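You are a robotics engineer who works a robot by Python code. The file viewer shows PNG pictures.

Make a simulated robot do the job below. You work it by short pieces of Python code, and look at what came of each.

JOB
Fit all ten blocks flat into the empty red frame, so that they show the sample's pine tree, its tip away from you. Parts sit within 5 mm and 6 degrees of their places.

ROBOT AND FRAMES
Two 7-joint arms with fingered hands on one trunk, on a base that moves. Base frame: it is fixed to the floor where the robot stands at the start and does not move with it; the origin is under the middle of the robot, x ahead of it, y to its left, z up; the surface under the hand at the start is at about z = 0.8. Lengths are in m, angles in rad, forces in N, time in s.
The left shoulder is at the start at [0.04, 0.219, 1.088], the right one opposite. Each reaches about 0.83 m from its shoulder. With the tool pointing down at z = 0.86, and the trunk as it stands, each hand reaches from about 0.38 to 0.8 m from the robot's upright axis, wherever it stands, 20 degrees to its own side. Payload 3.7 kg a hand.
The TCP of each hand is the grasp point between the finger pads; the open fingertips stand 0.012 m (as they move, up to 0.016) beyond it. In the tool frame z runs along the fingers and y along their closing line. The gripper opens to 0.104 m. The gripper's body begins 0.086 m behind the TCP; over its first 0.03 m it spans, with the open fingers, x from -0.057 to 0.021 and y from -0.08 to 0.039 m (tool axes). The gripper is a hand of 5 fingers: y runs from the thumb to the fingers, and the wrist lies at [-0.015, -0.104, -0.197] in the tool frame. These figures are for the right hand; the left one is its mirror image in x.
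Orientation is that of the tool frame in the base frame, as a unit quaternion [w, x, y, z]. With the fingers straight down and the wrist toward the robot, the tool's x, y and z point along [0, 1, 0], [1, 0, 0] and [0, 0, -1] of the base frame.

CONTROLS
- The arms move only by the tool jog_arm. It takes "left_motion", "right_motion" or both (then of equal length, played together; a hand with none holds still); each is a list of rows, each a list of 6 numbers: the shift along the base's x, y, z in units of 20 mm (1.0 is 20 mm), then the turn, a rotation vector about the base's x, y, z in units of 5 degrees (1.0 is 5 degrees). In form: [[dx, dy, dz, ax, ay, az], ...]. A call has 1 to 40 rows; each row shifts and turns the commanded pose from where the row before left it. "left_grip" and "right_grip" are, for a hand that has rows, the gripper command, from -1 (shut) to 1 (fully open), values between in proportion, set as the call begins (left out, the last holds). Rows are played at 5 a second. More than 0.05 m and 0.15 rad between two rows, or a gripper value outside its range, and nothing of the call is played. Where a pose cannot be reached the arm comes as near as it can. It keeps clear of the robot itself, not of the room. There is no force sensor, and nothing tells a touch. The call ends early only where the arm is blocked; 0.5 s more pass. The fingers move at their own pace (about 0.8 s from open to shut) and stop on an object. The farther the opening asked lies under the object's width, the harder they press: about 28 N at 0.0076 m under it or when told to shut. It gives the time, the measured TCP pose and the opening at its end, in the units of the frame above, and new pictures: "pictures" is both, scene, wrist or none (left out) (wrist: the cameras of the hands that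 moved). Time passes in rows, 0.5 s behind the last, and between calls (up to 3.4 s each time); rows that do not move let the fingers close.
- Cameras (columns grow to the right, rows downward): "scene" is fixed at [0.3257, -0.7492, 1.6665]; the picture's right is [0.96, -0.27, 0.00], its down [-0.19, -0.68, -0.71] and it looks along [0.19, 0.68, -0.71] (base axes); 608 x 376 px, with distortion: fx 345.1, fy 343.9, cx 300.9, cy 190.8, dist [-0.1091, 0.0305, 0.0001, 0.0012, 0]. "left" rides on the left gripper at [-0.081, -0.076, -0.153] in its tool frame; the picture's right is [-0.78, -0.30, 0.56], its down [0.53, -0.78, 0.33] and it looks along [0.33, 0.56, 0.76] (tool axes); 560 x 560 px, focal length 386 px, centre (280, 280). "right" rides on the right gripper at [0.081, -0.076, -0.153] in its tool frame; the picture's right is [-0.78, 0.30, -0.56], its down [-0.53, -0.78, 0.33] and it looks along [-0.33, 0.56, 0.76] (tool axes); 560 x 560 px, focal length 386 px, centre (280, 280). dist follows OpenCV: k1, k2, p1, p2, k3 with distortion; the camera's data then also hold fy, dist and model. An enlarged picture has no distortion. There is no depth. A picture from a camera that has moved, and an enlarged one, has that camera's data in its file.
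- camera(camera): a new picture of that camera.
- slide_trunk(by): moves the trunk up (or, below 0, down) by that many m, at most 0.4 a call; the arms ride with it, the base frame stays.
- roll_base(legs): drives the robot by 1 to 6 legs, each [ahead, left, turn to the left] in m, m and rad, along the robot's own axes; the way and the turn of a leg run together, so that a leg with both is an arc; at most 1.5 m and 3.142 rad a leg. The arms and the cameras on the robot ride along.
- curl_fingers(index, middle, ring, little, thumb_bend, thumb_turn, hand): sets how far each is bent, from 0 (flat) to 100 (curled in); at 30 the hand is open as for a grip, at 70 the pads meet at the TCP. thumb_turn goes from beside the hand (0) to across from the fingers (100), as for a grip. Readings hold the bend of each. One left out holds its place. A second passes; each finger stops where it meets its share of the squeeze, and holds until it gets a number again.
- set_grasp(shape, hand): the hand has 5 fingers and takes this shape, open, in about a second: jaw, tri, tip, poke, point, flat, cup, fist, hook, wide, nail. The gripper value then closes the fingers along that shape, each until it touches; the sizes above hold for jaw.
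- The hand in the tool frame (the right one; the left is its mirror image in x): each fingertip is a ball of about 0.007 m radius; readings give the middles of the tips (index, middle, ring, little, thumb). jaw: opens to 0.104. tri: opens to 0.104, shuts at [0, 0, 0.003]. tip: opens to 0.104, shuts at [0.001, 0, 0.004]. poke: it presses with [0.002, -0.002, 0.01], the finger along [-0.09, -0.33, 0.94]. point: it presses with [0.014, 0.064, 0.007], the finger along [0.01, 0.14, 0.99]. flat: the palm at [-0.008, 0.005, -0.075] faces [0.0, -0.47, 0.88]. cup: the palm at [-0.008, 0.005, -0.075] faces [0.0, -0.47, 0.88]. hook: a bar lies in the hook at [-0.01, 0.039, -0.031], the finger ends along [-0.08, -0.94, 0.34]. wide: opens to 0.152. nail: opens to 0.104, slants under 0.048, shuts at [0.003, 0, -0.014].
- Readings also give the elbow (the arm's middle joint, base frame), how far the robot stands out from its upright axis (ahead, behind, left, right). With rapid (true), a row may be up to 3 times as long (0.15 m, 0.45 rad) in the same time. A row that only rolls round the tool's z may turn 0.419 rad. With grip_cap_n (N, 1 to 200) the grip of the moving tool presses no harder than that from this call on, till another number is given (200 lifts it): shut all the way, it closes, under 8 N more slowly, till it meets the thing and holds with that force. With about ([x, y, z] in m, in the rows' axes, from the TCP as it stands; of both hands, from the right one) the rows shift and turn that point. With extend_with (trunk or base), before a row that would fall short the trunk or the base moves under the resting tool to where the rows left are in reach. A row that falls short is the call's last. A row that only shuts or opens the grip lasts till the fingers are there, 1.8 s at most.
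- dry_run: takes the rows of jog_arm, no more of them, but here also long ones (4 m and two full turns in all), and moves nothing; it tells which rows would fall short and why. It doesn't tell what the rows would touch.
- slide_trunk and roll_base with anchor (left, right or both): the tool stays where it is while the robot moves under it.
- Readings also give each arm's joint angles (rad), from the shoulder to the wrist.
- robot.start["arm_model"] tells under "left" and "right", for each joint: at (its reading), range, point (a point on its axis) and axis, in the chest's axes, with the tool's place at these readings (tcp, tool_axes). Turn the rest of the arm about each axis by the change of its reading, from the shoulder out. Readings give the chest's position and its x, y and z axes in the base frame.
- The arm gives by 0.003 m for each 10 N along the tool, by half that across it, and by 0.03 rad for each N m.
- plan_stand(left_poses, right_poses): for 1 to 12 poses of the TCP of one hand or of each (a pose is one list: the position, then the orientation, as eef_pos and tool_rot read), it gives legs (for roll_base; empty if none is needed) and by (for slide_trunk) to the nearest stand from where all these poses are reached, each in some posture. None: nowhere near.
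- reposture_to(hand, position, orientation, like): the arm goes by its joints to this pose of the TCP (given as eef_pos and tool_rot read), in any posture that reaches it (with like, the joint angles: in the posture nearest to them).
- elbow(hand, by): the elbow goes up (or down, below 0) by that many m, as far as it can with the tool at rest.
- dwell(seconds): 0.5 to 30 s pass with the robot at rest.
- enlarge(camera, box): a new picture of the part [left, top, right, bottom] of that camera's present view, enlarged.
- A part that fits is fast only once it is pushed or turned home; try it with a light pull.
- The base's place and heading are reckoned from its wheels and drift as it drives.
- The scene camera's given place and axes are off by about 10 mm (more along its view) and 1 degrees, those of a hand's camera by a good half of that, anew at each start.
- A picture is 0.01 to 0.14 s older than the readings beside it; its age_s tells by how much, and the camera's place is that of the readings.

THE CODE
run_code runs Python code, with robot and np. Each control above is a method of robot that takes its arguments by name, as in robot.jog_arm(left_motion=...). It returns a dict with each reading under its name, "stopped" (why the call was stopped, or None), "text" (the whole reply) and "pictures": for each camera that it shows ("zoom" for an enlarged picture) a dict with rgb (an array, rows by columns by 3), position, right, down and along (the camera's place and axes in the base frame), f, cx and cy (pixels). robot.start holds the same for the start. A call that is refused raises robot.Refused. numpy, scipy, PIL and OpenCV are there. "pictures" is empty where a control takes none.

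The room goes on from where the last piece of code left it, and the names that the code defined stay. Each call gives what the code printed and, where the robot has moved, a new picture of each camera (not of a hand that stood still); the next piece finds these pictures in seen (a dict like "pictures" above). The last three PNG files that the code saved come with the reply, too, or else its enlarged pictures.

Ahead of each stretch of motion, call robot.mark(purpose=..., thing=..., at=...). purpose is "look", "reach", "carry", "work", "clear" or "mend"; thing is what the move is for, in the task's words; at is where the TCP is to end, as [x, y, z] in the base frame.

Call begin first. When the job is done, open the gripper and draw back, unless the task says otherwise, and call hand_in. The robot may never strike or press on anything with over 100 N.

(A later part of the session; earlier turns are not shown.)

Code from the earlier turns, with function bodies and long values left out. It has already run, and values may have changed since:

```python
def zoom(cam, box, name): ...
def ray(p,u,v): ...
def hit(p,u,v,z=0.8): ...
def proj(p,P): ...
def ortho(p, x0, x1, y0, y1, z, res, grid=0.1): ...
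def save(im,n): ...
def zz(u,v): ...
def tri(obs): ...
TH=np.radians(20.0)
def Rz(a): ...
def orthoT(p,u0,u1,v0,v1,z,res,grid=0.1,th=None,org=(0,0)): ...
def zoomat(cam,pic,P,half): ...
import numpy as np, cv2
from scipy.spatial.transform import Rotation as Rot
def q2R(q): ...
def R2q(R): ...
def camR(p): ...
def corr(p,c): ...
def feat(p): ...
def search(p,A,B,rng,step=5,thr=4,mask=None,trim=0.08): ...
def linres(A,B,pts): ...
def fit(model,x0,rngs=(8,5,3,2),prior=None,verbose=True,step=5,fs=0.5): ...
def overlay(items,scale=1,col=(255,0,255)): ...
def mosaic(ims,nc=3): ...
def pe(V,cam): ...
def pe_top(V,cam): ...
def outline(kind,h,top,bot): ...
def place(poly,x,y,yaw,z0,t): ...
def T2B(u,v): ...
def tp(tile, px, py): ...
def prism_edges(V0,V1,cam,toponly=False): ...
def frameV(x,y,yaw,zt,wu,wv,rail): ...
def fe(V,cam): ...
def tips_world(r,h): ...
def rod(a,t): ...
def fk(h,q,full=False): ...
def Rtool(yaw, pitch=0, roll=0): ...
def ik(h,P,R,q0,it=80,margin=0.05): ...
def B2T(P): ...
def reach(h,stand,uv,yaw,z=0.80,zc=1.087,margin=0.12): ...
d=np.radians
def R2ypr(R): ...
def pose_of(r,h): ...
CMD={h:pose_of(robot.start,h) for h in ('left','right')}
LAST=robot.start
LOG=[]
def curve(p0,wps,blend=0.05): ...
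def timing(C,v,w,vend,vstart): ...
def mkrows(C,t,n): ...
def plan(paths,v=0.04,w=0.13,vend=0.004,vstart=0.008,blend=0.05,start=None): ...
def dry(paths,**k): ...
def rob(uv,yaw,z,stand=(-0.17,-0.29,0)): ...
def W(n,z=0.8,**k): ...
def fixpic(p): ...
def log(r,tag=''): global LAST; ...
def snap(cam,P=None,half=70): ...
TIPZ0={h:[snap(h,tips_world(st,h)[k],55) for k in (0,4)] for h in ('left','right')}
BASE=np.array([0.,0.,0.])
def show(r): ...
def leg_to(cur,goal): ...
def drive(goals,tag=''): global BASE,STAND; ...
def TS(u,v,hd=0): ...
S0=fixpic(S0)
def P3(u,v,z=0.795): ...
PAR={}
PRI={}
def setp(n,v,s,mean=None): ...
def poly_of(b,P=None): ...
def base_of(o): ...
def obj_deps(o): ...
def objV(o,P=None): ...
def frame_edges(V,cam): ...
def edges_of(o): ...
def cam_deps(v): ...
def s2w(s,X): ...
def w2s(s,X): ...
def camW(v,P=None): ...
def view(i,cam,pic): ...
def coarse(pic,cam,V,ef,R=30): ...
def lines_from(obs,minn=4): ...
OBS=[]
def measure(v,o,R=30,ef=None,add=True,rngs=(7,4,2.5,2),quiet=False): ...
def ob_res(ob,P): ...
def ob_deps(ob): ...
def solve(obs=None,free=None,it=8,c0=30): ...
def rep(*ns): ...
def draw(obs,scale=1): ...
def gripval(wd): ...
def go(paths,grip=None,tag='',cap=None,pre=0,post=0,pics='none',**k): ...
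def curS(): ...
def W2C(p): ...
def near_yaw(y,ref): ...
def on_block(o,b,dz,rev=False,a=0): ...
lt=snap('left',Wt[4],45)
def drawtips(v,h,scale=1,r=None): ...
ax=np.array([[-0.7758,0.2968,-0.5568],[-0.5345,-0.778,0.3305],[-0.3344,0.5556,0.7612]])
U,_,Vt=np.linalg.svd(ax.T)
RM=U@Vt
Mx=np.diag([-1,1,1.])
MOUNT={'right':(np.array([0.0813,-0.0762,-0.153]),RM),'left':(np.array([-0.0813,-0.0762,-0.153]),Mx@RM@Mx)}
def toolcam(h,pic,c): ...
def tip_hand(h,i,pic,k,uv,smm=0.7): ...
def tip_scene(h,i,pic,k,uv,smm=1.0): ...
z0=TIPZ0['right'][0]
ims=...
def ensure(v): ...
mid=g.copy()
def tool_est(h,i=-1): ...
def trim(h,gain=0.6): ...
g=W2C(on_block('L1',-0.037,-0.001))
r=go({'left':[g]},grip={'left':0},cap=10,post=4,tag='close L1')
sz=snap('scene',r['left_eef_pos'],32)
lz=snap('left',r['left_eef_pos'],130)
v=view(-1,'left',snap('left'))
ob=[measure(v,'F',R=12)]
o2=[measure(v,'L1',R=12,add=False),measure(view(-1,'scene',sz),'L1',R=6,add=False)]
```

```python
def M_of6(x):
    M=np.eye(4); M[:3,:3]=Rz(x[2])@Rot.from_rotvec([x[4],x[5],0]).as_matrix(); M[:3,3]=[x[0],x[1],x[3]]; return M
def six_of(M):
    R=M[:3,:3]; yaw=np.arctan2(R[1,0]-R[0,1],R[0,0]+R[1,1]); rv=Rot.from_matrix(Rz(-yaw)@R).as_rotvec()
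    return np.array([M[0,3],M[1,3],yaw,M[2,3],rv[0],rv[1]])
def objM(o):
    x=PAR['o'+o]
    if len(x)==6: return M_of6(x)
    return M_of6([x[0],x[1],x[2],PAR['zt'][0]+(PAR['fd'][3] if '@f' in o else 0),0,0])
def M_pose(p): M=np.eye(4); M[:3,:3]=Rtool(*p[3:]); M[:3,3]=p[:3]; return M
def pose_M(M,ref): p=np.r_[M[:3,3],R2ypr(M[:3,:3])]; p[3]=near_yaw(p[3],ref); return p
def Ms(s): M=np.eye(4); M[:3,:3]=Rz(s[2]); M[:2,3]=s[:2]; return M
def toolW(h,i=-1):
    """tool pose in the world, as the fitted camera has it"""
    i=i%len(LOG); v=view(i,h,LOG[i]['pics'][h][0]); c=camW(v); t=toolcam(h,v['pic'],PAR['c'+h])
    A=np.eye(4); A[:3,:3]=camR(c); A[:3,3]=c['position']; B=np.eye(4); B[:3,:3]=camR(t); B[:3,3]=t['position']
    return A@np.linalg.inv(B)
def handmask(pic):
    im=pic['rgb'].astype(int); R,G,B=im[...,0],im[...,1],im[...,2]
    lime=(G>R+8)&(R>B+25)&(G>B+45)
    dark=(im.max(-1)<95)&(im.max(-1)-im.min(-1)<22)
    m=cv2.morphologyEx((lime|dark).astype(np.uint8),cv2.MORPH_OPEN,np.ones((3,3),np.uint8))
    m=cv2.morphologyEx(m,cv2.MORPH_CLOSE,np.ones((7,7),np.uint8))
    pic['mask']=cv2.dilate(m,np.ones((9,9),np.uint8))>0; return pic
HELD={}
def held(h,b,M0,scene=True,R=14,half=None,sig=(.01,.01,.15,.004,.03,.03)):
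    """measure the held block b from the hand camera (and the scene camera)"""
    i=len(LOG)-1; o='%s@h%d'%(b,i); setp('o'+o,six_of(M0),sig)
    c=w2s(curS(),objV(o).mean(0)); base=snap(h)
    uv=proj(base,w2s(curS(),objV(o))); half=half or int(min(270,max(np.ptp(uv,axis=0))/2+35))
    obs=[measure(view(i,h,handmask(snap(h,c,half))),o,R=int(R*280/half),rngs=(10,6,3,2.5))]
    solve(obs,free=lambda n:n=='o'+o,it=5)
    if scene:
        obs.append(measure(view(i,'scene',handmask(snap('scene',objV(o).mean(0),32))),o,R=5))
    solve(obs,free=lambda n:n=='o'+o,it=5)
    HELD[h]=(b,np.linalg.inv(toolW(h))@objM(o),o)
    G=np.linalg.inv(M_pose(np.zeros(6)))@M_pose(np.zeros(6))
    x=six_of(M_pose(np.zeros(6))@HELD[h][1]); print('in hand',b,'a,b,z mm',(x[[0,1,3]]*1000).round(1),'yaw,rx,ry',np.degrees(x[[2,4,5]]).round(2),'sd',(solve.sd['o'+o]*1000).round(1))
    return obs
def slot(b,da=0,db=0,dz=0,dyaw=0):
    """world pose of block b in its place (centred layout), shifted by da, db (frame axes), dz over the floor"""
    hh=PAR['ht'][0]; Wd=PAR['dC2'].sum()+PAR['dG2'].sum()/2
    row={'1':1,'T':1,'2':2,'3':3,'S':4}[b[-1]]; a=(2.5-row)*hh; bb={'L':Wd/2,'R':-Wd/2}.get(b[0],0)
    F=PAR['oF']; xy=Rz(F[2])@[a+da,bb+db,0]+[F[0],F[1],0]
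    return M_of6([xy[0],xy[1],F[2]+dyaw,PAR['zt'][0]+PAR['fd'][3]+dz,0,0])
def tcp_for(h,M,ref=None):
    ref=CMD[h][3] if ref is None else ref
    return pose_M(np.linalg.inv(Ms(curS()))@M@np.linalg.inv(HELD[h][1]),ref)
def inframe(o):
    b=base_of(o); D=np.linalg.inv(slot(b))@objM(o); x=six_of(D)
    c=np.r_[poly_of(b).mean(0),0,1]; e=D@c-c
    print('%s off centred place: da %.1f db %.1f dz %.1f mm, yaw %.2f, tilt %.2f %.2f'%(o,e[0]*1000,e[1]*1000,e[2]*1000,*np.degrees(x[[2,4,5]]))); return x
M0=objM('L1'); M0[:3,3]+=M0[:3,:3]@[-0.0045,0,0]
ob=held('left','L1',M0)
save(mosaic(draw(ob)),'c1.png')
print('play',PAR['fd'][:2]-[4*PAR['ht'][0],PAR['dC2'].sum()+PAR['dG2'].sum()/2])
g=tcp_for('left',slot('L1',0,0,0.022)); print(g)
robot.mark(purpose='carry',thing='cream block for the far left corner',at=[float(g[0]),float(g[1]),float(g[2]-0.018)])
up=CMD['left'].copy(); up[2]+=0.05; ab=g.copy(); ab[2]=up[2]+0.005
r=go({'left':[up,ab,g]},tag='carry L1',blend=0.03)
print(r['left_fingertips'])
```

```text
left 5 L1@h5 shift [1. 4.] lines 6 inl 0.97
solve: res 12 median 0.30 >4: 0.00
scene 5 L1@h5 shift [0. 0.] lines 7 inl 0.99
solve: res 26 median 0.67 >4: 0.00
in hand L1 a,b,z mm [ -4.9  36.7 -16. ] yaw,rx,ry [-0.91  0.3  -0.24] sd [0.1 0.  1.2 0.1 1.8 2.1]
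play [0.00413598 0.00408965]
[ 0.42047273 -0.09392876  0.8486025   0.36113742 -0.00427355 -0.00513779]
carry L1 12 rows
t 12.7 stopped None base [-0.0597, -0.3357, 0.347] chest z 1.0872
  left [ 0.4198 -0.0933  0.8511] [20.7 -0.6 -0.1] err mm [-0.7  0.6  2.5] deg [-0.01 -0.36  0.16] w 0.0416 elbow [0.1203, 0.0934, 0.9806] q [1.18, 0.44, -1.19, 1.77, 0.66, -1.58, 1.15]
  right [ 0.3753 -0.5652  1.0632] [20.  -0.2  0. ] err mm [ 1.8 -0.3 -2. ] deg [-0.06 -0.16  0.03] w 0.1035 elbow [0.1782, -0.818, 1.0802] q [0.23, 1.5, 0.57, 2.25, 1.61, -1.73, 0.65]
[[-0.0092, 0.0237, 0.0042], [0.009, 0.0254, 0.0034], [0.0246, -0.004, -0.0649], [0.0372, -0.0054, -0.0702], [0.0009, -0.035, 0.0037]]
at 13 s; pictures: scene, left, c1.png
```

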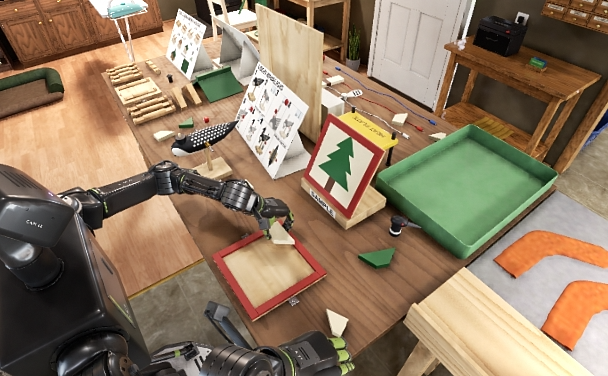

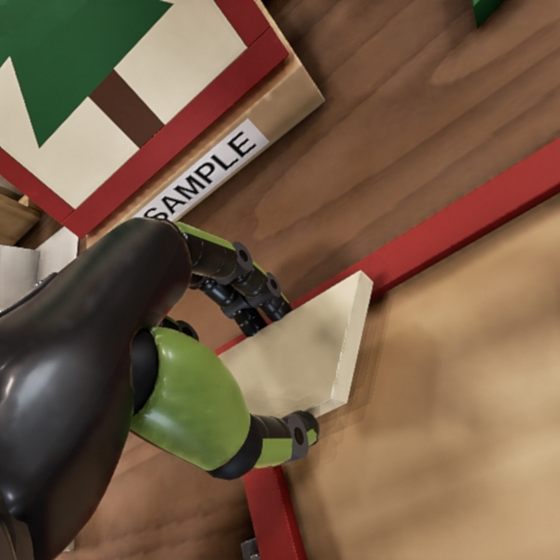

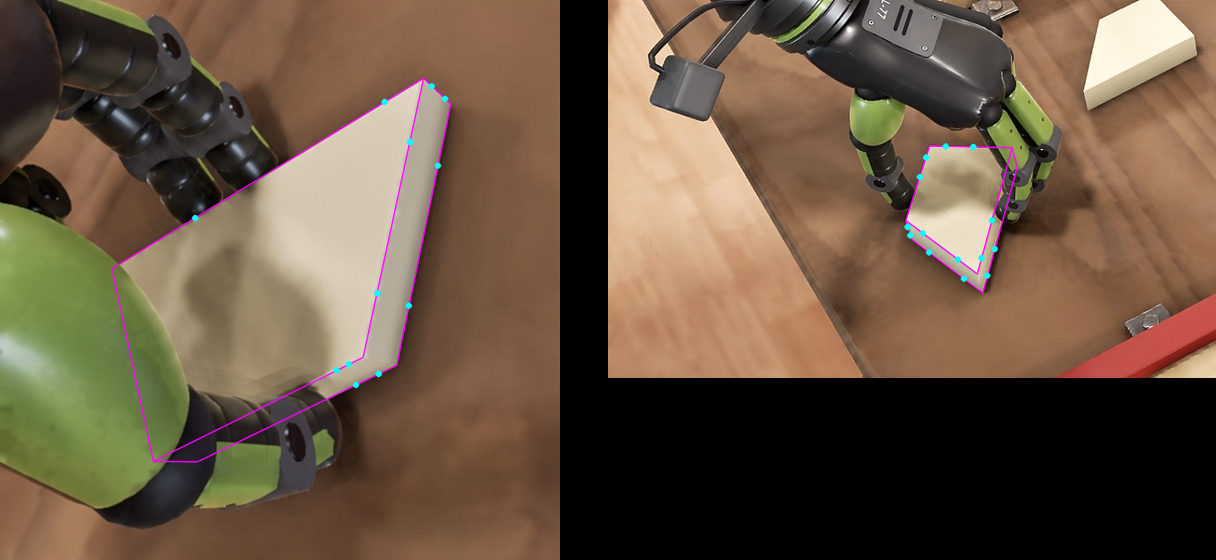

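```python
def look(h,objs,R=12,mask=True,zoom=None):
    pic=snap(h) if zoom is None else snap(h,*zoom)
    if mask: handmask(pic)
    v=view(-1,h,pic); return [measure(v,o,R=R) for o in objs]
ob=look('left',['F']); solve(it=5,c0=5)
ob+=held('left','L1',toolW('left')@HELD['left'][1])
solve(it=5,c0=5); rep('cleft','cscene','zt','ht','fd')
inframe(HELD['left'][2]); print(tool_est('left')-CMD['left'])
save(mosaic(draw(ob)),'c1.png')
```

```text
left 6 F shift [ 2. -2.] lines 6 inl 0.98
solve: res 358 median 0.42 >4: 0.01
left 6 L1@h6 shift [0. 1.] lines 6 inl 0.85
solve: res 12 median 0.69 >4: 0.00
scene 6 L1@h6 shift [0. 0.] lines 5 inl 0.98
solve: res 22 median 0.49 >4: 0.05
in hand L1 a,b,z mm [ -4.6  37.  -16.5] yaw,rx,ry [-1.3   0.31  0.98] sd [0.2 0.1 2.3 0.3 4.  2.7]
solve: res 380 median 0.41 >4: 0.01
cleft [ -1.2  -4.3 -10.    5.1  10.8  -8.9] +- [0.5 0.5 0.9 1.5 1.4 1.5]
cscene [ -1.4  -4.4   0.    2.9 -15.6   2.8] +- [1.5 0.9 1.5 0.7 1.3 1.2]
zt [802.2] +- [0.9]
ht [49.3 17. ] +- [0.1 0.1]
fd [201.2 201.1  21.5   8.1  17. ] +- [0.3 0.3 0.1 0.1 0.1]
L1@h6 off centred place: da 0.2 db 0.5 dz 23.4 mm, yaw -0.37, tilt 0.08 1.60
[-2.04118486e-05  4.91482323e-04  1.91096457e-03  2.51295398e-04
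 -6.25992294e-03  1.69559013e-03]
at 13 s; pictures: c1.png
```

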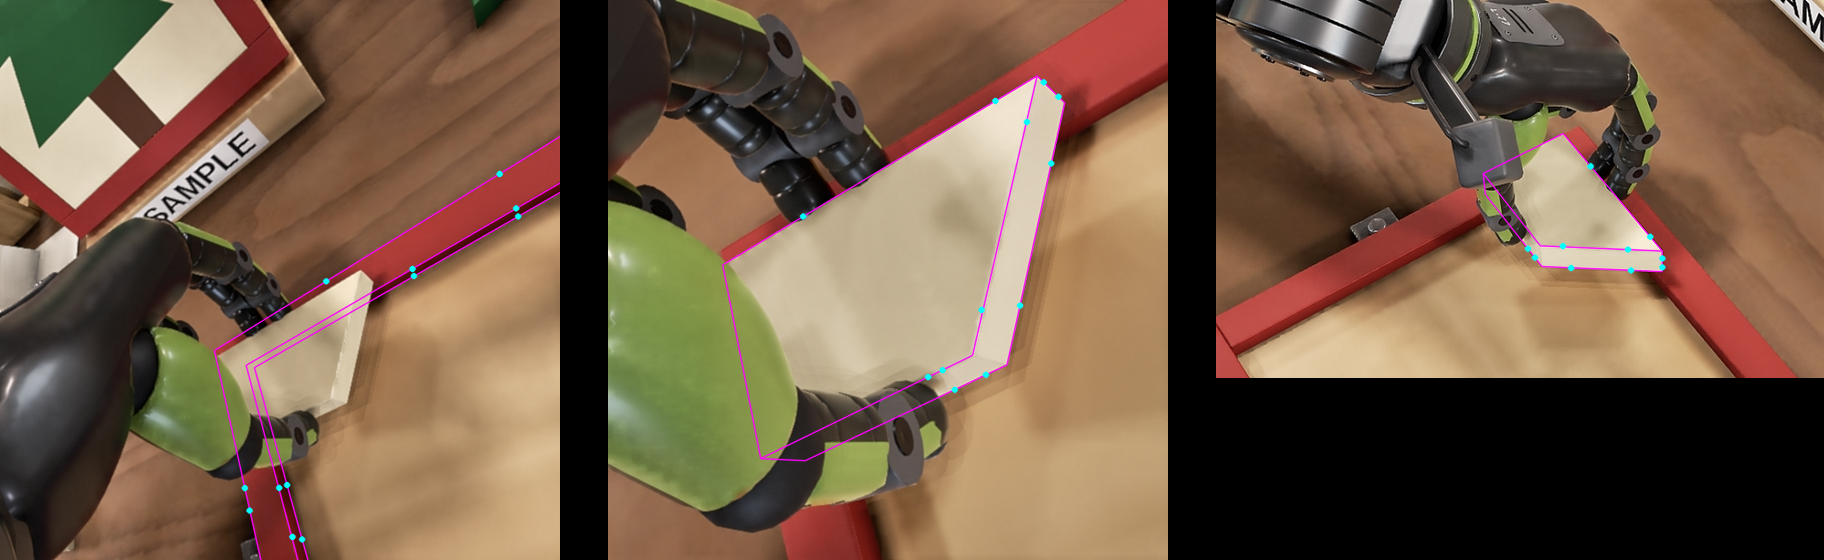

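```python
def servo(h,M,tilt=0.0,i=-1):
    """commanded pose that brings the held block (as last measured) to world pose M; tilt: share of the tilt that is corrected"""
    o=HELD[h][2]; i=int(o.split('@h')[1]); b=HELD[h][0]
    cur=objM(o); xc=six_of(cur); xt=six_of(M)
    tl=xt.copy(); tl[4:]=tilt*xt[4:]+(1-tilt)*xc[4:]
    Mt=M_of6(tl); c=np.r_[poly_of(b).mean(0),0,1]; Mt[:3,3]+=(M@c-Mt@c)[:3]
    S=Ms(PAR['s%d'%LOG[i]['stand']])
    Dm=np.linalg.inv(S)@Mt@np.linalg.inv(cur)@S
    return pose_M(Dm@M_pose(LOG[i]['cmd'][h]),LOG[i]['cmd'][h][3])
w1=servo('left',slot('L1',0,0,0.006),0.5); w2=servo('left',slot('L1',0.0014,0.0012,0.0045),0.5)
print(w1-CMD['left'],w2-CMD['left'])
r=go({'left':[w1,w2]},tag='lower L1',v=0.008,vend=0.002,vstart=0.004,blend=0.002)
ob=look('left',['F']); solve(it=4,c0=5)
ob+=held('left','L1',toolW('left')@HELD['left'][1])
inframe(HELD['left'][2]); print(r['left_fingertips'], tips_world(r,'left')[:,2]-0.007-PAR['zt'][0]-PAR['fd'][4])
save(mosaic(draw(ob)),'c1.png')
```

```text
[-0.00022654 -0.00058424 -0.01729301  0.00640191  0.0139157  -0.00097269] [ 0.00068433  0.00101898 -0.01879301  0.00640191  0.0139157  -0.00097269]
lower L1 3 rows
t 13.7 stopped None base [-0.0598, -0.3357, 0.347] chest z 1.0872
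  left [ 0.4216 -0.0925  0.8321] [21.2  0.  -0.3] err mm [0.4 0.4 2.3] deg [ 0.13 -0.52  0.1 ] w 0.0416 elbow [0.1137, 0.0922, 0.9715] q [1.14, 0.45, -1.21, 1.76, 0.61, -1.54, 1.16]
  right [ 0.3753 -0.5652  1.0632] [20.  -0.2  0. ] err mm [ 1.8 -0.3 -2. ] deg [-0.06 -0.16  0.03] w 0.1035 elbow [0.1782, -0.818, 1.0802] q [0.23, 1.5, 0.57, 2.25, 1.61, -1.73, 0.65]
left 7 F shift [ 0. -1.] lines 6 inl 0.98
solve: res 392 median 0.42 >4: 0.01
left 7 L1@h7 shift [0. 0.] lines 6 inl 1.00
solve: res 12 median 0.52 >4: 0.00
scene 7 L1@h7 shift [0. 0.] lines 5 inl 0.96
solve: res 22 median 0.57 >4: 0.05
in hand L1 a,b,z mm [ -5.1  37.  -15.5] yaw,rx,ry [-0.91  1.13  0.96] sd [0.1 0.1 1.9 0.3 3.1 2.4]
L1@h7 off centred place: da 1.4 db 0.8 dz 3.9 mm, yaw 0.28, tilt 0.88 0.73
[[-0.0092, 0.0237, 0.0042], [0.009, 0.0254, 0.0034], [0.0246, -0.004, -0.0649], [0.0372, -0.0054, -0.0702], [0.0009, -0.035, 0.0037]] [0.00187408 0.00259448 0.07080674 0.07605001 0.00229352]
at 14 s; pictures: scene, left, c1.png
```

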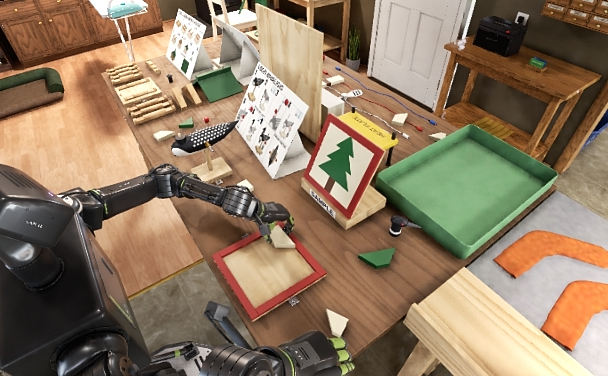

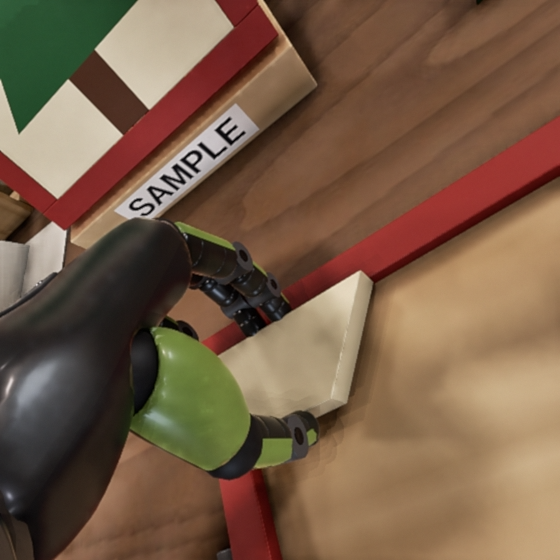

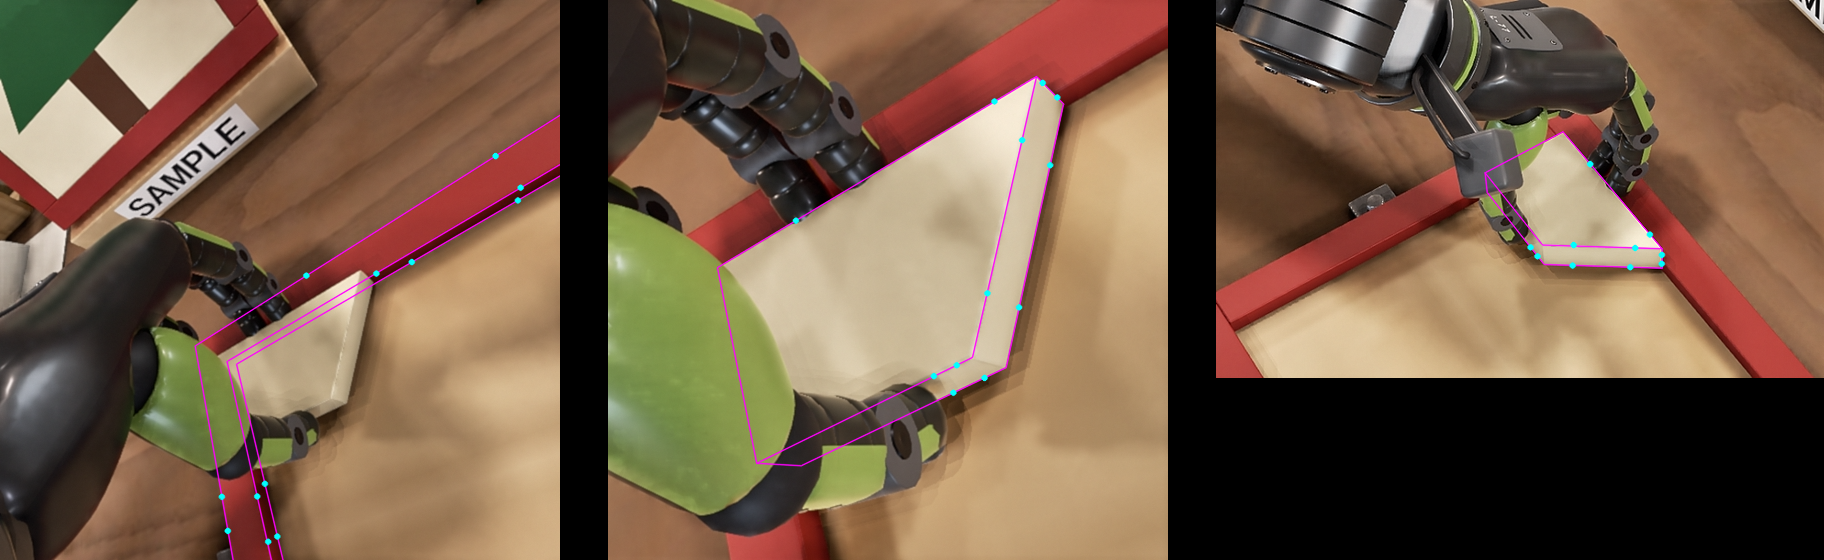

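```python
vs=view(-1,'scene',snap('scene',P3(0.35,0.22,0.9),40)); vl=view(1,'left',LOG[1]['pics']['left'][0])
save(cv2.resize(vs['pic']['rgb'],None,fx=2,fy=2,interpolation=cv2.INTER_CUBIC),'c1.png')
save(cv2.resize(vl['pic']['rgb'],None,fx=2,fy=2,interpolation=cv2.INTER_CUBIC),'c2.png')
for b in ('L2','T','R2','G3','G2','R3','R1','F'): print(b,B2T(PAR['o'+b])[:2].round(4),np.degrees(PAR['o'+b][2]-TH).round(1))
```

```text
L2 [0.4099 0.0378] -87.6
T [0.3803 0.5532] -69.3
R2 [0.2203 0.5384] -82.2
G3 [0.3181 0.4116] 97.9
G2 [ 0.5636 -0.4691] -113.0
R3 [ 0.3424 -0.5701] 25.9
R1 [1.1333 0.0023] -62.0
F [ 0.2835 -0.2938] -0.2
at 14 s; pictures: c1.png, c2.png
```

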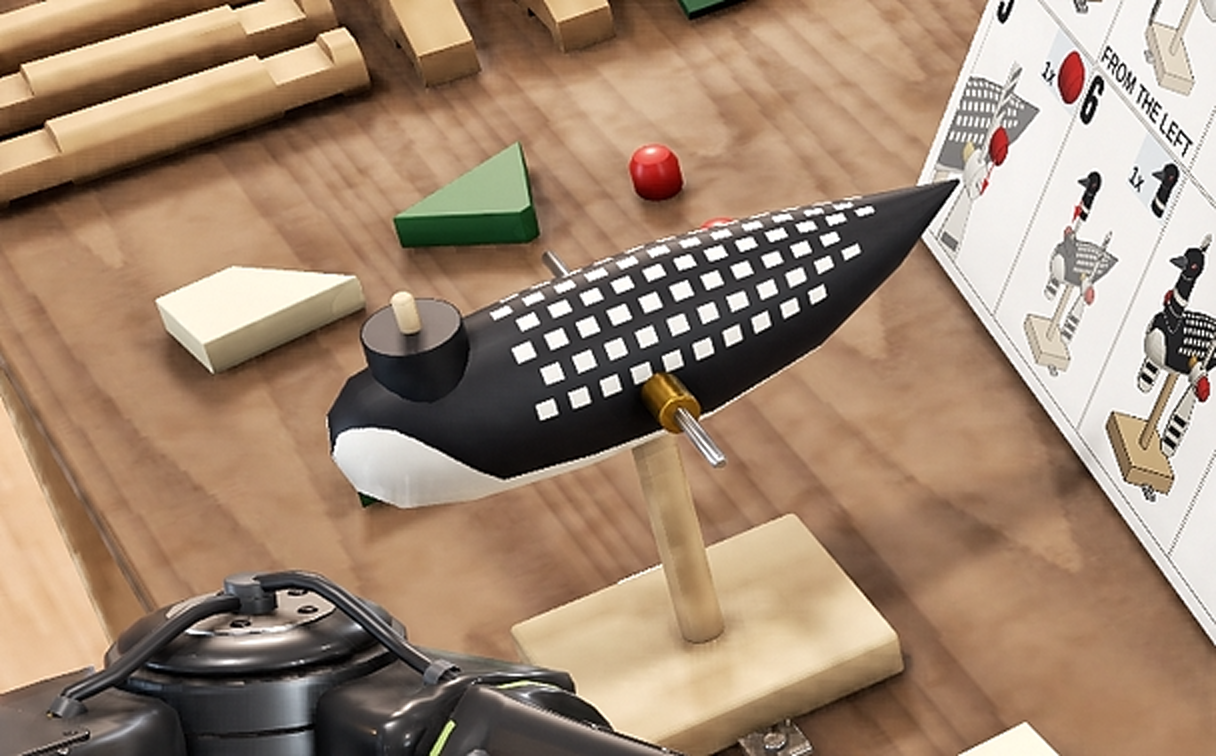

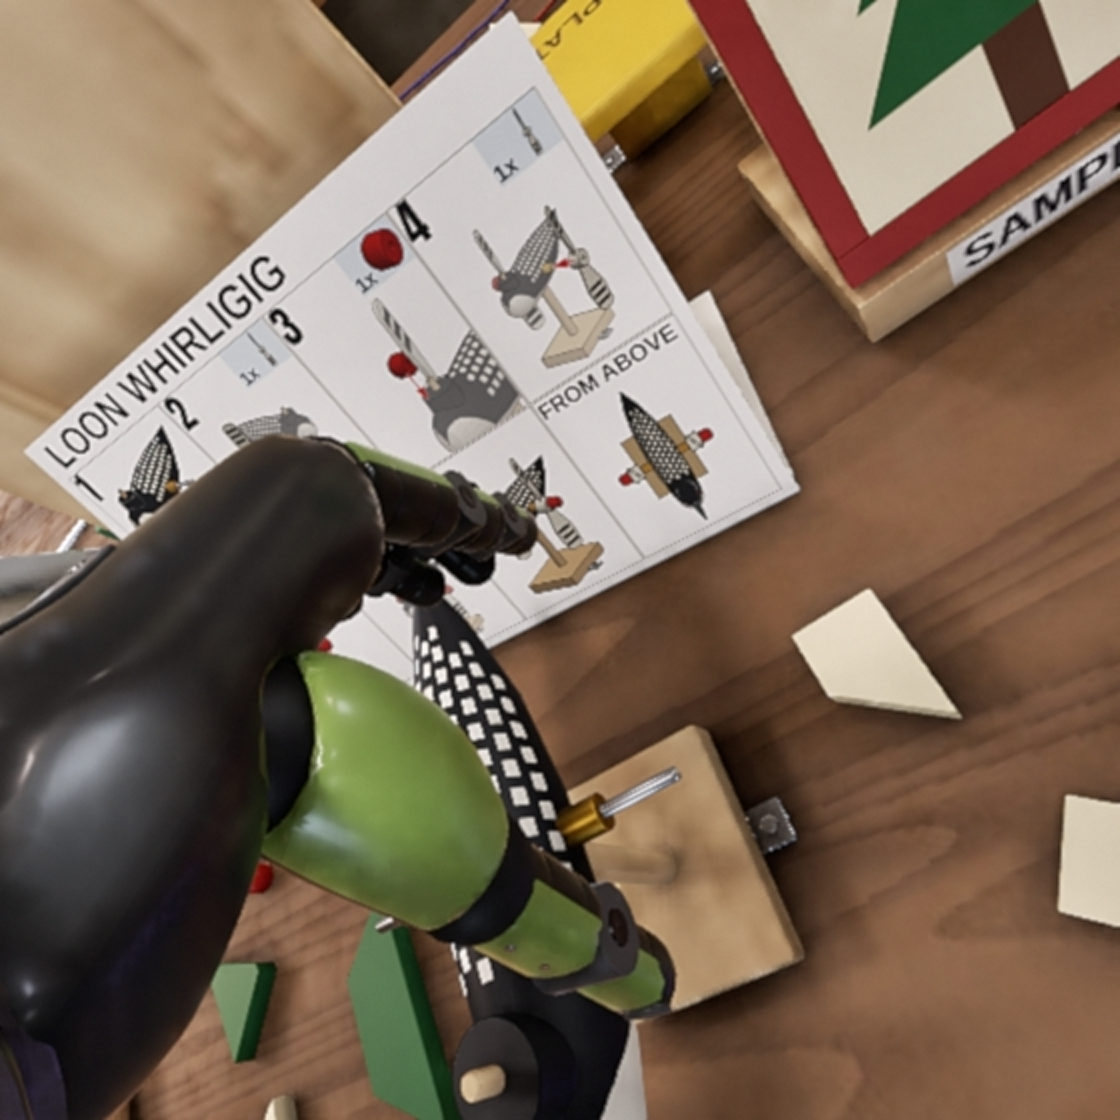

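```python
cs,cl=camW(vs),camW(vl)
def TT(X): return Rz(TH).T@X
for n,a,b in [('peg',(402,298),(472,1085)),('axleR',(718,461),(678,776)),('axleL',(548,257),(378,928)),('baseFR',(903,650),(700,727)),('stem',(701,630),(660,863))]:
    X,e=tri([(cs,a[0]/2,a[1]/2),(cl,b[0]/2,b[1]/2)]); print(n,TT(X).round(3),np.round(e,4))
def hitv(c,u,v,vv):
    dd=TT(ray(c,u,v)); o=TT(c['position']); return o+dd*(vv-o[1])/dd[1]
print('tail',hitv(cs,958/2,181/2,0.19).round(3),'breast',hitv(cs,328/2,430/2,0.19).round(3),'back',hitv(cs,640/2,248/2,0.195).round(3))
# sheet corners
print('sheet foot',TT(hit(cl,400,245,0.802)).round(3))
S0c=corr(S0,PAR['cscene'])
X,e=tri([(S0c,309,104),(cl,257,6)]); print('sheet top right',TT(X).round(3),e)
X,e=tri([(S0c,258,63),(cl,12,226)]); print('sheet top left',TT(X).round(3),e)
def arm_pts(h,q,stand=None,zc=None):
    stand=BASE if stand is None else stand; zc=zc or LAST['chest position'][2]
    P,R,pts,_=fk(h,q,True); f=lambda X: TT(Rz(stand[2])@X+[stand[0],stand[1],zc])
    return dict(elbow=f(pts[3]),wrist=f(pts[5]),w7=f(pts[6]),tcp=f(P),cam=f(P+R@MOUNT[h][0]))
g=on_block('L2',-0.025,0)
for zc in (1.087,1.16):
  for rev in (0,1):
    P=Rz(-BASE[2])@(g[:3]-[BASE[0],BASE[1],0])-[0,0,zc]; q=np.array(LAST['left_joint angles']); y=g[3]-BASE[2]+rev*np.pi
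    for k in np.linspace(0,1,8): q,e,_=ik('left',P,Rtool(y*k),q)
    print(zc,rev,round(e,4),q.round(2),{k:v.round(3).tolist() for k,v in arm_pts('left',q,zc=zc).items()})
```

```text
peg [0.25  0.185 1.02 ] [0. 0.]
axleR [0.324 0.105 0.963] [0.0007 0.0007]
axleL [0.327 0.272 0.959] [0.0001 0.0001]
baseFR [0.39  0.136 0.813] [0.0008 0.0008]
stem [0.327 0.187 0.822] [0.0015 0.0015]
tail [0.471 0.19  0.981] breast [0.212 0.19  0.975] back [0.342 0.195 0.999]
sheet foot [0.497 0.016 0.802]
sheet top right [ 0.647 -0.     1.07 ] [0.005295239430772122, 0.005295239430771992]
sheet top left [0.686 0.409 1.066] [0.0031775879099850803, 0.003177587909984986]
1.087 0 0.0001 [ 1.22  0.74 -1.04  0.83  1.84 -1.57 -1.51] {'elbow': [0.102, 0.126, 1.014], 'wrist': [0.395, 0.142, 1.016], 'w7': [0.397, 0.109, 0.973], 'tcp': [0.385, 0.037, 0.819], 'cam': [0.3, 0.11, 0.972]}
1.087 1 0.0 [ 1.31  0.62 -1.37  1.3   0.83 -1.96  2.16] {'elbow': [0.13, 0.094, 1.023], 'wrist': [0.374, -0.068, 1.016], 'w7': [0.373, -0.035, 0.972], 'tcp': [0.385, 0.037, 0.819], 'cam': [0.469, -0.036, 0.972]}
1.16 0 0.0002 [ 1.15  0.68 -1.12  0.69  1.88 -1.46 -1.66] {'elbow': [0.108, 0.11, 1.064], 'wrist': [0.395, 0.142, 1.017], 'w7': [0.397, 0.109, 0.973], 'tcp': [0.385, 0.037, 0.819], 'cam': [0.3, 0.11, 0.972]}
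1.16 1 0.0 [ 1.    0.52 -1.02  1.2   0.46 -1.93  2.03] {'elbow': [0.113, 0.066, 1.017], 'wrist': [0.374, -0.068, 1.016], 'w7': [0.373, -0.035, 0.972], 'tcp': [0.385, 0.037, 0.819], 'cam': [0.469, -0.036, 0.972]}
at 14 s; pictures: none, as the robot has not moved
```

```python
def robot_pose(x,y,z,yaw,pitch=0,roll=0,base=None):
    base=BASE if base is None else base
    return np.r_[Rz(base[2])@[x,y,0]+[base[0],base[1],z],base[2]+d(yaw),d(pitch),d(roll)]
def to_stand(p,stand,base=None):
    """pose p (wanted once the base is at 'stand') as it lies with the base where it is now"""
    base=BASE if base is None else base
    loc=Rz(-stand[2])@(p[:3]-[stand[0],stand[1],0]); return np.r_[Rz(base[2])@loc+[base[0],base[1],0],p[3]-stand[2]+base[2],p[4:]]
SM=TS(-0.13,0.0)
gL2=on_block('L2',-0.023,0.06,rev=True); print(np.degrees(gL2[3]-TH))
pr=to_stand(gL2,SM)
lpark=robot_pose(0.47,0.38,1.085,-15)
robot.mark(purpose='clear',thing='cream block in the far left corner',at=[float(x) for x in lpark[:3]])
c=CMD['left'].copy(); c[2]-=0.001
r=go({'left':[c]},grip={'left':0.068},post=1,tag='release L1'); print(r['left_fingertips'])
up=CMD['left'].copy(); up[2]+=0.06; up[4:]=0; mid=robot_pose(0.48,0.2,1.075,-5)
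trim('right',0.7)
rm=robot_pose(0.42,-0.25,1.0,35)
paths={'left':[up,mid,lpark],'right':[rm,pr]}
dry(paths)
```

```text
92.3807909501278
release L1 1 rows
t 14.6 stopped None base [-0.0598, -0.3357, 0.347] chest z 1.0872
  left [ 0.4212 -0.0925  0.8301] [21.2  0.1 -0.2] err mm [0.  0.4 1.3] deg [ 0.13 -0.42  0.16] w 0.0739 elbow [0.1137, 0.0922, 0.9715] q [1.14, 0.44, -1.21, 1.76, 0.61, -1.54, 1.17]
  right [ 0.3751 -0.5653  1.0632] [20.  -0.2  0. ] err mm [ 1.6 -0.4 -2. ] deg [-0.06 -0.16  0.03] w 0.1035 elbow [0.1782, -0.818, 1.0802] q [0.23, 1.5, 0.57, 2.25, 1.61, -1.73, 0.65]
[[-0.0086, 0.0402, 0.0038], [0.0094, 0.043, 0.004], [0.0247, -0.0055, -0.0619], [0.0367, -0.0071, -0.0688], [-0.0004, -0.0463, 0.0027]]
trim right [ 1.6 -0.4 -2. ] [-0.06 -0.16  0.03]
17 rows: every row is in reach
left fingertips at the last pose, as now bent (base frame): [[0.293, 0.177, 1.082], [0.294, 0.195, 1.082], [0.245, 0.207, 1.148], [0.243, 0.219, 1.154], [0.207, 0.178, 1.083]]
right fingertips at the last pose, as now bent (base frame): [[0.384, -0.071, 0.878], [0.4, -0.064, 0.877], [0.415, -0.057, 0.881], [0.43, -0.054, 0.9], [0.434, -0.177, 0.878]]
at 15 s; pictures: scene, left
```

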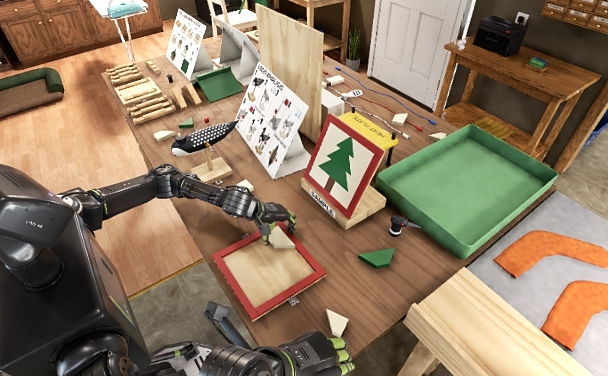

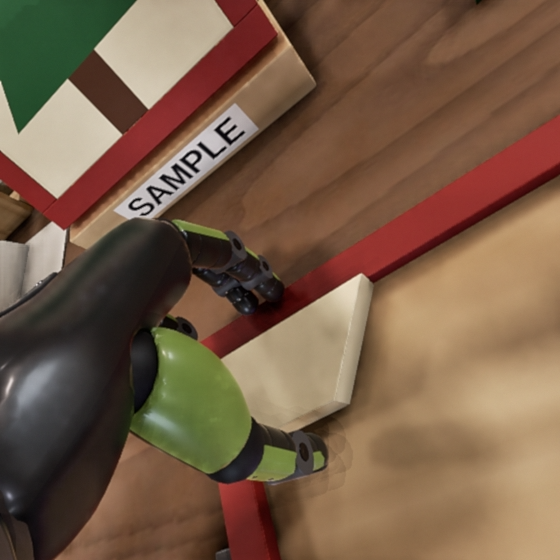

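```python
def placed(b,M=None,tag='@f'):
    o=b+tag; x=six_of(objM(HELD_LAST[b]) if M is None else M); setp('o'+o,x[:3],[.02,.02,.2]); return o
HELD_LAST={'L1':HELD['left'][2]}
o=placed('L1')
ob=look('left',['F',o]); ob.append(measure(view(-1,'scene',handmask(snap('scene',objV(o).mean(0),32))),o,R=5)); solve(it=4,c0=5); inframe(o)
robot.mark(purpose='reach',thing='cream block for the left of the second row',at=[float(gL2[0]),float(gL2[1]),0.819])
r=robot.set_grasp(shape='tri',hand='right'); log(r,'tri'); print(r['right_fingertips'],r['right_grip_width'])
r=go(paths,grip={'right':0.072},tag='hands for M')
print(r['right_fingertips'])
```

```text
left 8 F shift [2. 1.] lines 6 inl 0.98
left 8 L1@f shift [2. 2.] lines 5 inl 0.93
scene 8 L1@f shift [-1.  0.] lines 6 inl 1.00
solve: res 448 median 0.45 >4: 0.02
L1@f off centred place: da 0.9 db 0.8 dz 0.0 mm, yaw 0.38, tilt 0.00 0.00
[[0.009, 0.0576, 0.0029], [-0.0086, 0.0596, 0.0044], [-0.0247, -0.0073, -0.0522], [-0.0361, -0.0089, -0.0562], [-0.0001, -0.0591, 0.0018]] 0.102
hands for M 17 rows
t 20.6 stopped None base [-0.0598, -0.3357, 0.347] chest z 1.09
  left [0.2535 0.184  1.0844] [ 5.1 -0.   0. ] err mm [ 1.6  1.8 -0.6] deg [ 0.1 -0.   0. ] w 0.0698 elbow [-0.0713, 0.2003, 1.0871] q [1.44, 1.18, -0.71, 1.69, 1.46, -1.67, 0.18]
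  right [ 0.4137 -0.1219  0.8803] [112.5   0.2  -0. ] err mm [0.3 2.3 1.2] deg [ 0.1   0.22 -0.04] w 0.0719 elbow [0.3393, -0.4608, 0.9725] q [1.15, 0.16, -0.86, 1.26, 1.38, -1.5, -0.73]
[[0.0094, 0.0427, 0.0032], [-0.0089, 0.042, 0.0043], [-0.0243, -0.0064, -0.0557], [-0.036, -0.0077, -0.0624], [0.0003, -0.0434, 0.0033]]
at 21 s; pictures: scene, right, left, 097_zoom.png
```

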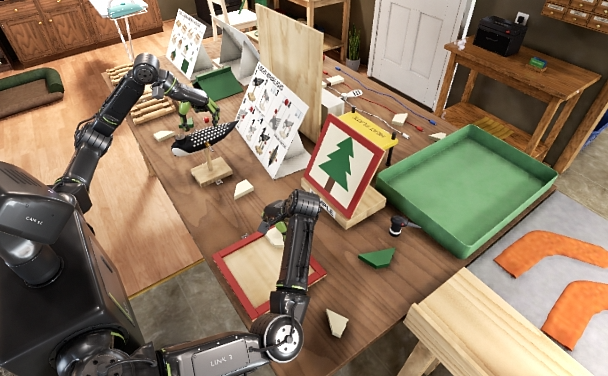

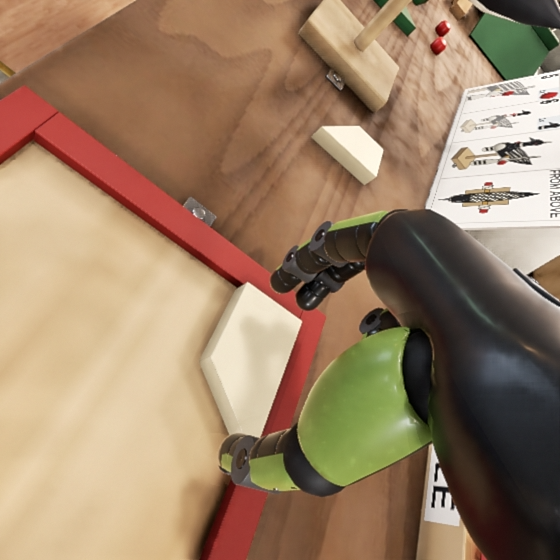

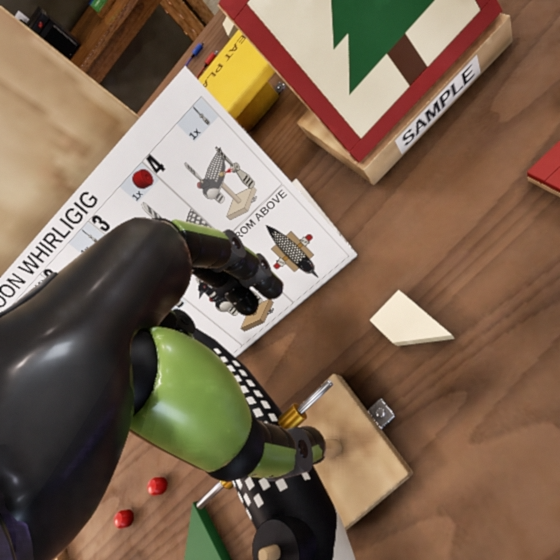

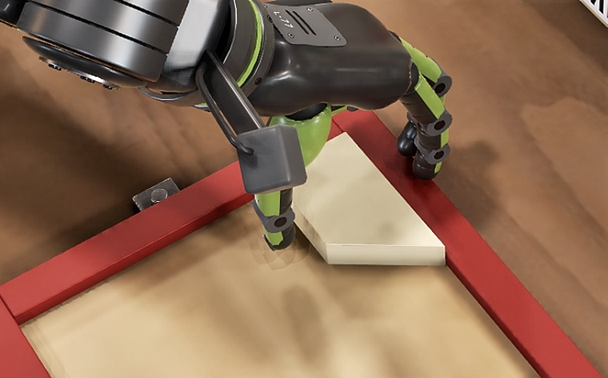

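```python
ob=look('right',['F','L1@f','L2'],R=14)+look('left',['L2'],R=12)
solve(it=6); rep('cright','cleft','cscene','zt','ht','fd'); inframe('L1@f')
trim('right'); trim('left')
gL2=on_block('L2',-0.023,0.06,rev=True)
r=drive([SM],'stand M')
ob+=look('right',['L2'],R=25)
solve(it=6); rep('s2','cright')
save(mosaic(draw(ob)),'c1.png')
```

```text
right 10 F shift [3. 2.] lines 9 inl 0.98
right 10 L1@f shift [2. 1.] lines 6 inl 0.99
right 10 L2 shift [2. 0.] lines 5 inl 1.00
left 10 L2 shift [ 0. -1.] lines 5 inl 1.00
solve: res 498 median 0.47 >4: 0.02
cright [  2.   -3.1   1.5  -4.    4.7 -10.5] +- [0.5 0.5 0.9 1.5 1.5 1.6]
cleft [-1.4 -4.2 -9.5  5.4 11.1 -9. ] +- [0.4 0.5 0.8 1.2 1.2 1.2]
cscene [ -0.5  -4.4   0.1   2.9 -15.9   2.8] +- [1.2 0.8 1.4 0.7 1.1 1. ]
zt [801.7] +- [0.7]
ht [49.3 17.1] +- [0.1 0.1]
fd [201.3 201.2  21.5   8.1  16.9] +- [0.3 0.3 0.  0.1 0.1]
L1@f off centred place: da 0.8 db 0.5 dz 0.0 mm, yaw 0.51, tilt 0.00 0.00
trim right [0.4 1.5 1.7] [ 0.1   0.29 -0.04]
trim left [ 2.1  1.7 -0. ] [0.1  0.03 0.01]
goal [-0.1222 -0.0445  0.3491]
t 23.4 stopped None base [-0.1234, -0.044, 0.349] chest z 1.0932
  left [0.1933 0.476  1.0871] [ 5.  -0.3  0. ] err mm [3.7 1.2 2.1] deg [-0.03 -0.34  0.01] w 0.0698 elbow [-0.1656, 0.4946, 1.0878] q [1.4, 1.28, -0.67, 1.75, 1.54, -1.65, 0.17]
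  right [0.351  0.1711 0.8829] [ 1.125e+02  1.000e-01 -0.000e+00] err mm [1.  2.8 2.7] deg [ 0.05 -0.06  0.  ] w 0.0718 elbow [0.2772, -0.1716, 0.9739] q [1.15, 0.17, -0.88, 1.38, 1.35, -1.5, -0.62]
right 11 L2 shift [ 1. -1.] lines 5 inl 1.00
solve: res 508 median 0.46 >4: 0.02
s2 [ 0.2 -1.4  2.1] +- [1.1 1.6 3.9]
cright [  2.   -3.    1.7  -3.9   4.5 -10.4] +- [0.5 0.4 0.9 1.5 1.4 1.6]
at 23 s; pictures: scene, right, left, c1.png
```

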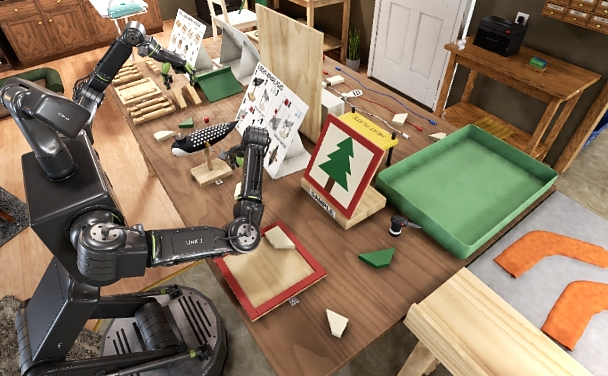

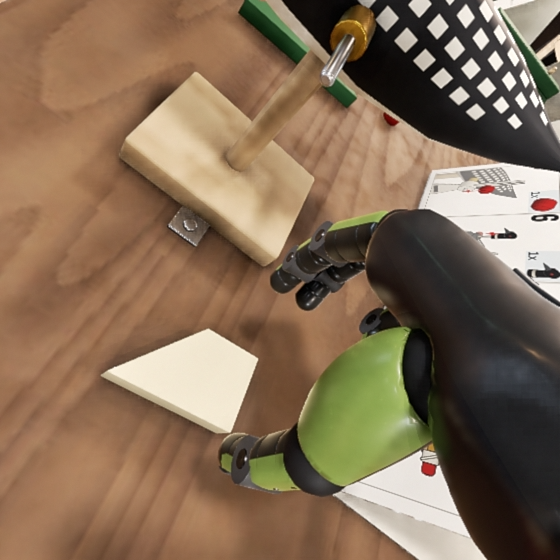

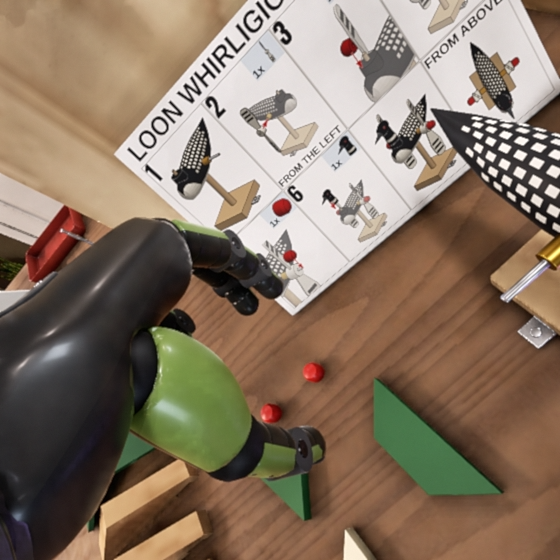

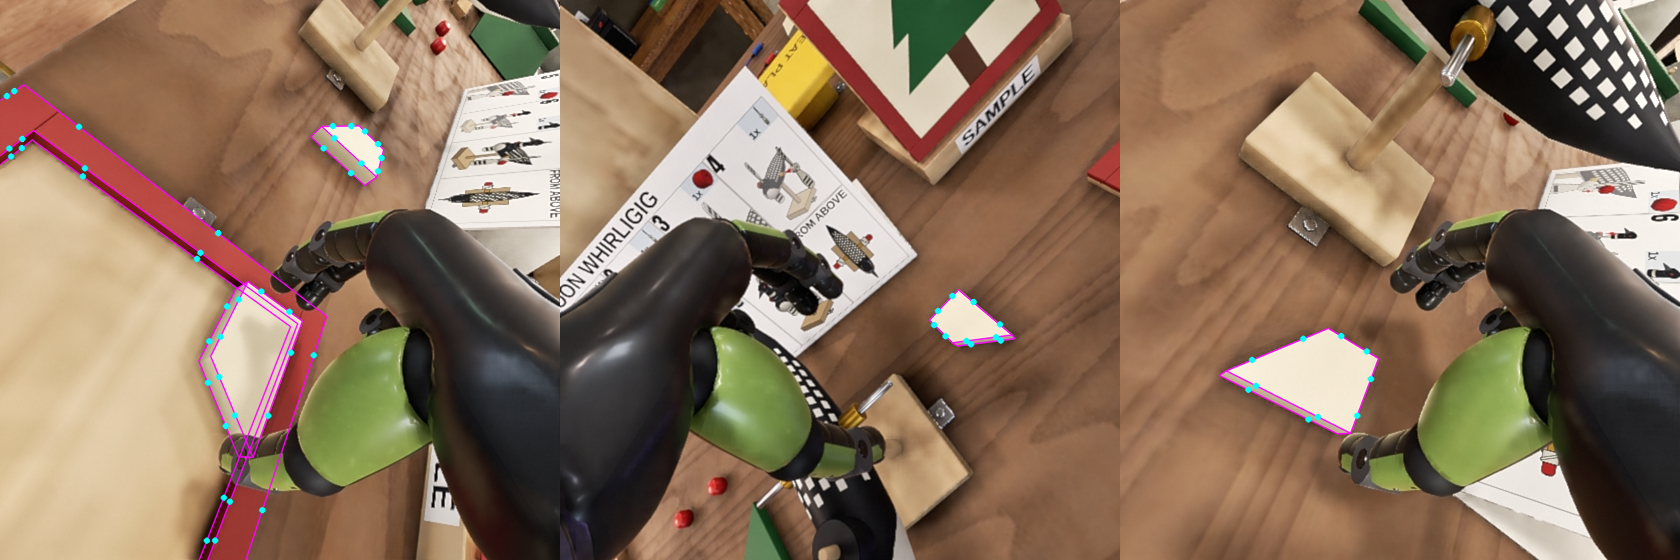

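```python
ob=look('left',['G3'],R=20); solve(it=5,c0=10); rep('s2','dG3','oG3')
def pick(h,o,b,rev=False,dz=-0.0007,a=0.003,via=None,cap=10,v=0.025):
    trim(h,0.8)
    g=W2C(on_block(o,b,dz,rev=rev,a=-a if rev else a)); g[3]=near_yaw(g[3],CMD[h][3])
    mid=g.copy(); mid[2]+=0.022
    r=go({h:(via or [])+[mid,g]},tag='down '+o,v=v,blend=0.02)
    snap(h); e=tool_est(h)-g; print('off grasp pose mm',(e[:3]*1000).round(1))
    return g
def shut(h,g,cap=10,gain=0.7):
    e=tool_est(h)-g
    c=CMD[h].copy(); c[2]-=gain*e[2]
    r=go({h:[c]},grip={h:0},cap=cap,post=3,tag='close'); print(r[h+'_fingertips'],r[h+'_bend'])
    return r
g=pick('right','L2',-0.023,rev=True)
ob=look('right',['L2']); solve(it=4,c0=5)
print((W2C(on_block('L2',-0.023,-0.0007,rev=True,a=-0.003))-g)[:4])
r=shut('right',g)
M0=objM('L2'); M0[:3,3]+=M0[:3,:3]@[0.0015,0,0]
ob=held('right','L2',M0,scene=False)
save(mosaic(draw(ob)),'c1.png')
```

```text
left 11 G3 shift [2. 2.] lines 4 inl 0.97
solve: res 516 median 0.45 >4: 0.02
s2 [ 0.1 -0.5 -0.4] +- [1.1 1.1 2.7]
dG3 [ 71.2 154.3] +- [0.6 0.7]
oG3 [ 158.5  495.9 2059.3] +- [0.9 0.9 4.4]
trim right [1.3 1.7 2.4] [ 0.02 -0.04 -0.02]
down L2 5 rows
t 25.6 stopped None base [-0.1238, -0.0442, 0.346] chest z 1.0933
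  left [0.1948 0.4707 1.0881] [ 4.8 -0.5  0.4] err mm [ 5.2 -4.1  3.1] deg [-0.27 -0.57  0.43] w 0.0698 elbow [-0.1658, 0.4948, 1.0901] q [1.41, 1.28, -0.67, 1.76, 1.54, -1.66, 0.18]
  right [0.3485 0.1709 0.8159] [ 1.121e+02  3.000e-01 -1.000e-01] err mm [-1.7  0.3 -2.2] deg [-0.32  0.34 -0.07] w 0.0718 elbow [0.2622, -0.1785, 0.9392] q [1.03, 0.17, -0.92, 1.35, 1.29, -1.41, -0.7]
off grasp pose mm [-1.9  0.  -1.1]
right 12 L2 shift [-1. -1.] lines 5 inl 0.95
solve: res 526 median 0.44 >4: 0.02
[-3.20665361e-04 -1.35164786e-04  8.36127006e-05 -2.56666936e-04]
close 1 rows
t 27.7 stopped None base [-0.1237, -0.0443, 0.346] chest z 1.0933
  left [0.195  0.4706 1.0882] [ 4.8 -0.5  0.4] err mm [ 5.4 -4.2  3.2] deg [-0.27 -0.57  0.43] w 0.0698 elbow [-0.1658, 0.4948, 1.0901] q [1.41, 1.28, -0.67, 1.76, 1.53, -1.66, 0.18]
  right [0.3487 0.1689 0.8168] [112.1   0.3  -0.2] err mm [-1.5 -1.7 -2.1] deg [-0.32  0.32 -0.18] w 0.0441 elbow [0.2605, -0.1793, 0.9408] q [1.03, 0.17, -0.92, 1.36, 1.29, -1.41, -0.7]
[[0.0087, 0.0277, 0.0034], [-0.0079, 0.0279, 0.0044], [-0.0246, -0.0076, -0.0609], [-0.0357, -0.0093, -0.0672], [0.0002, -0.0314, 0.0029]] [54.0, 54.0, 99.0, 100.0, 52.0, 100.0]
right 13 L2@h13 shift [ 7. -6.] lines 6 inl 0.95
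solve: res 12 median 0.67 >4: 0.00
solve: res 12 median 0.67 >4: 0.00
in hand L2 a,b,z mm [ -1.  -24.8 -15.8] yaw,rx,ry [-179.13    0.82   -0.26] sd [0.1 0.1 1.1 0.1 5.1 2.1]
at 28 s; pictures: scene, right, left, c1.png
```

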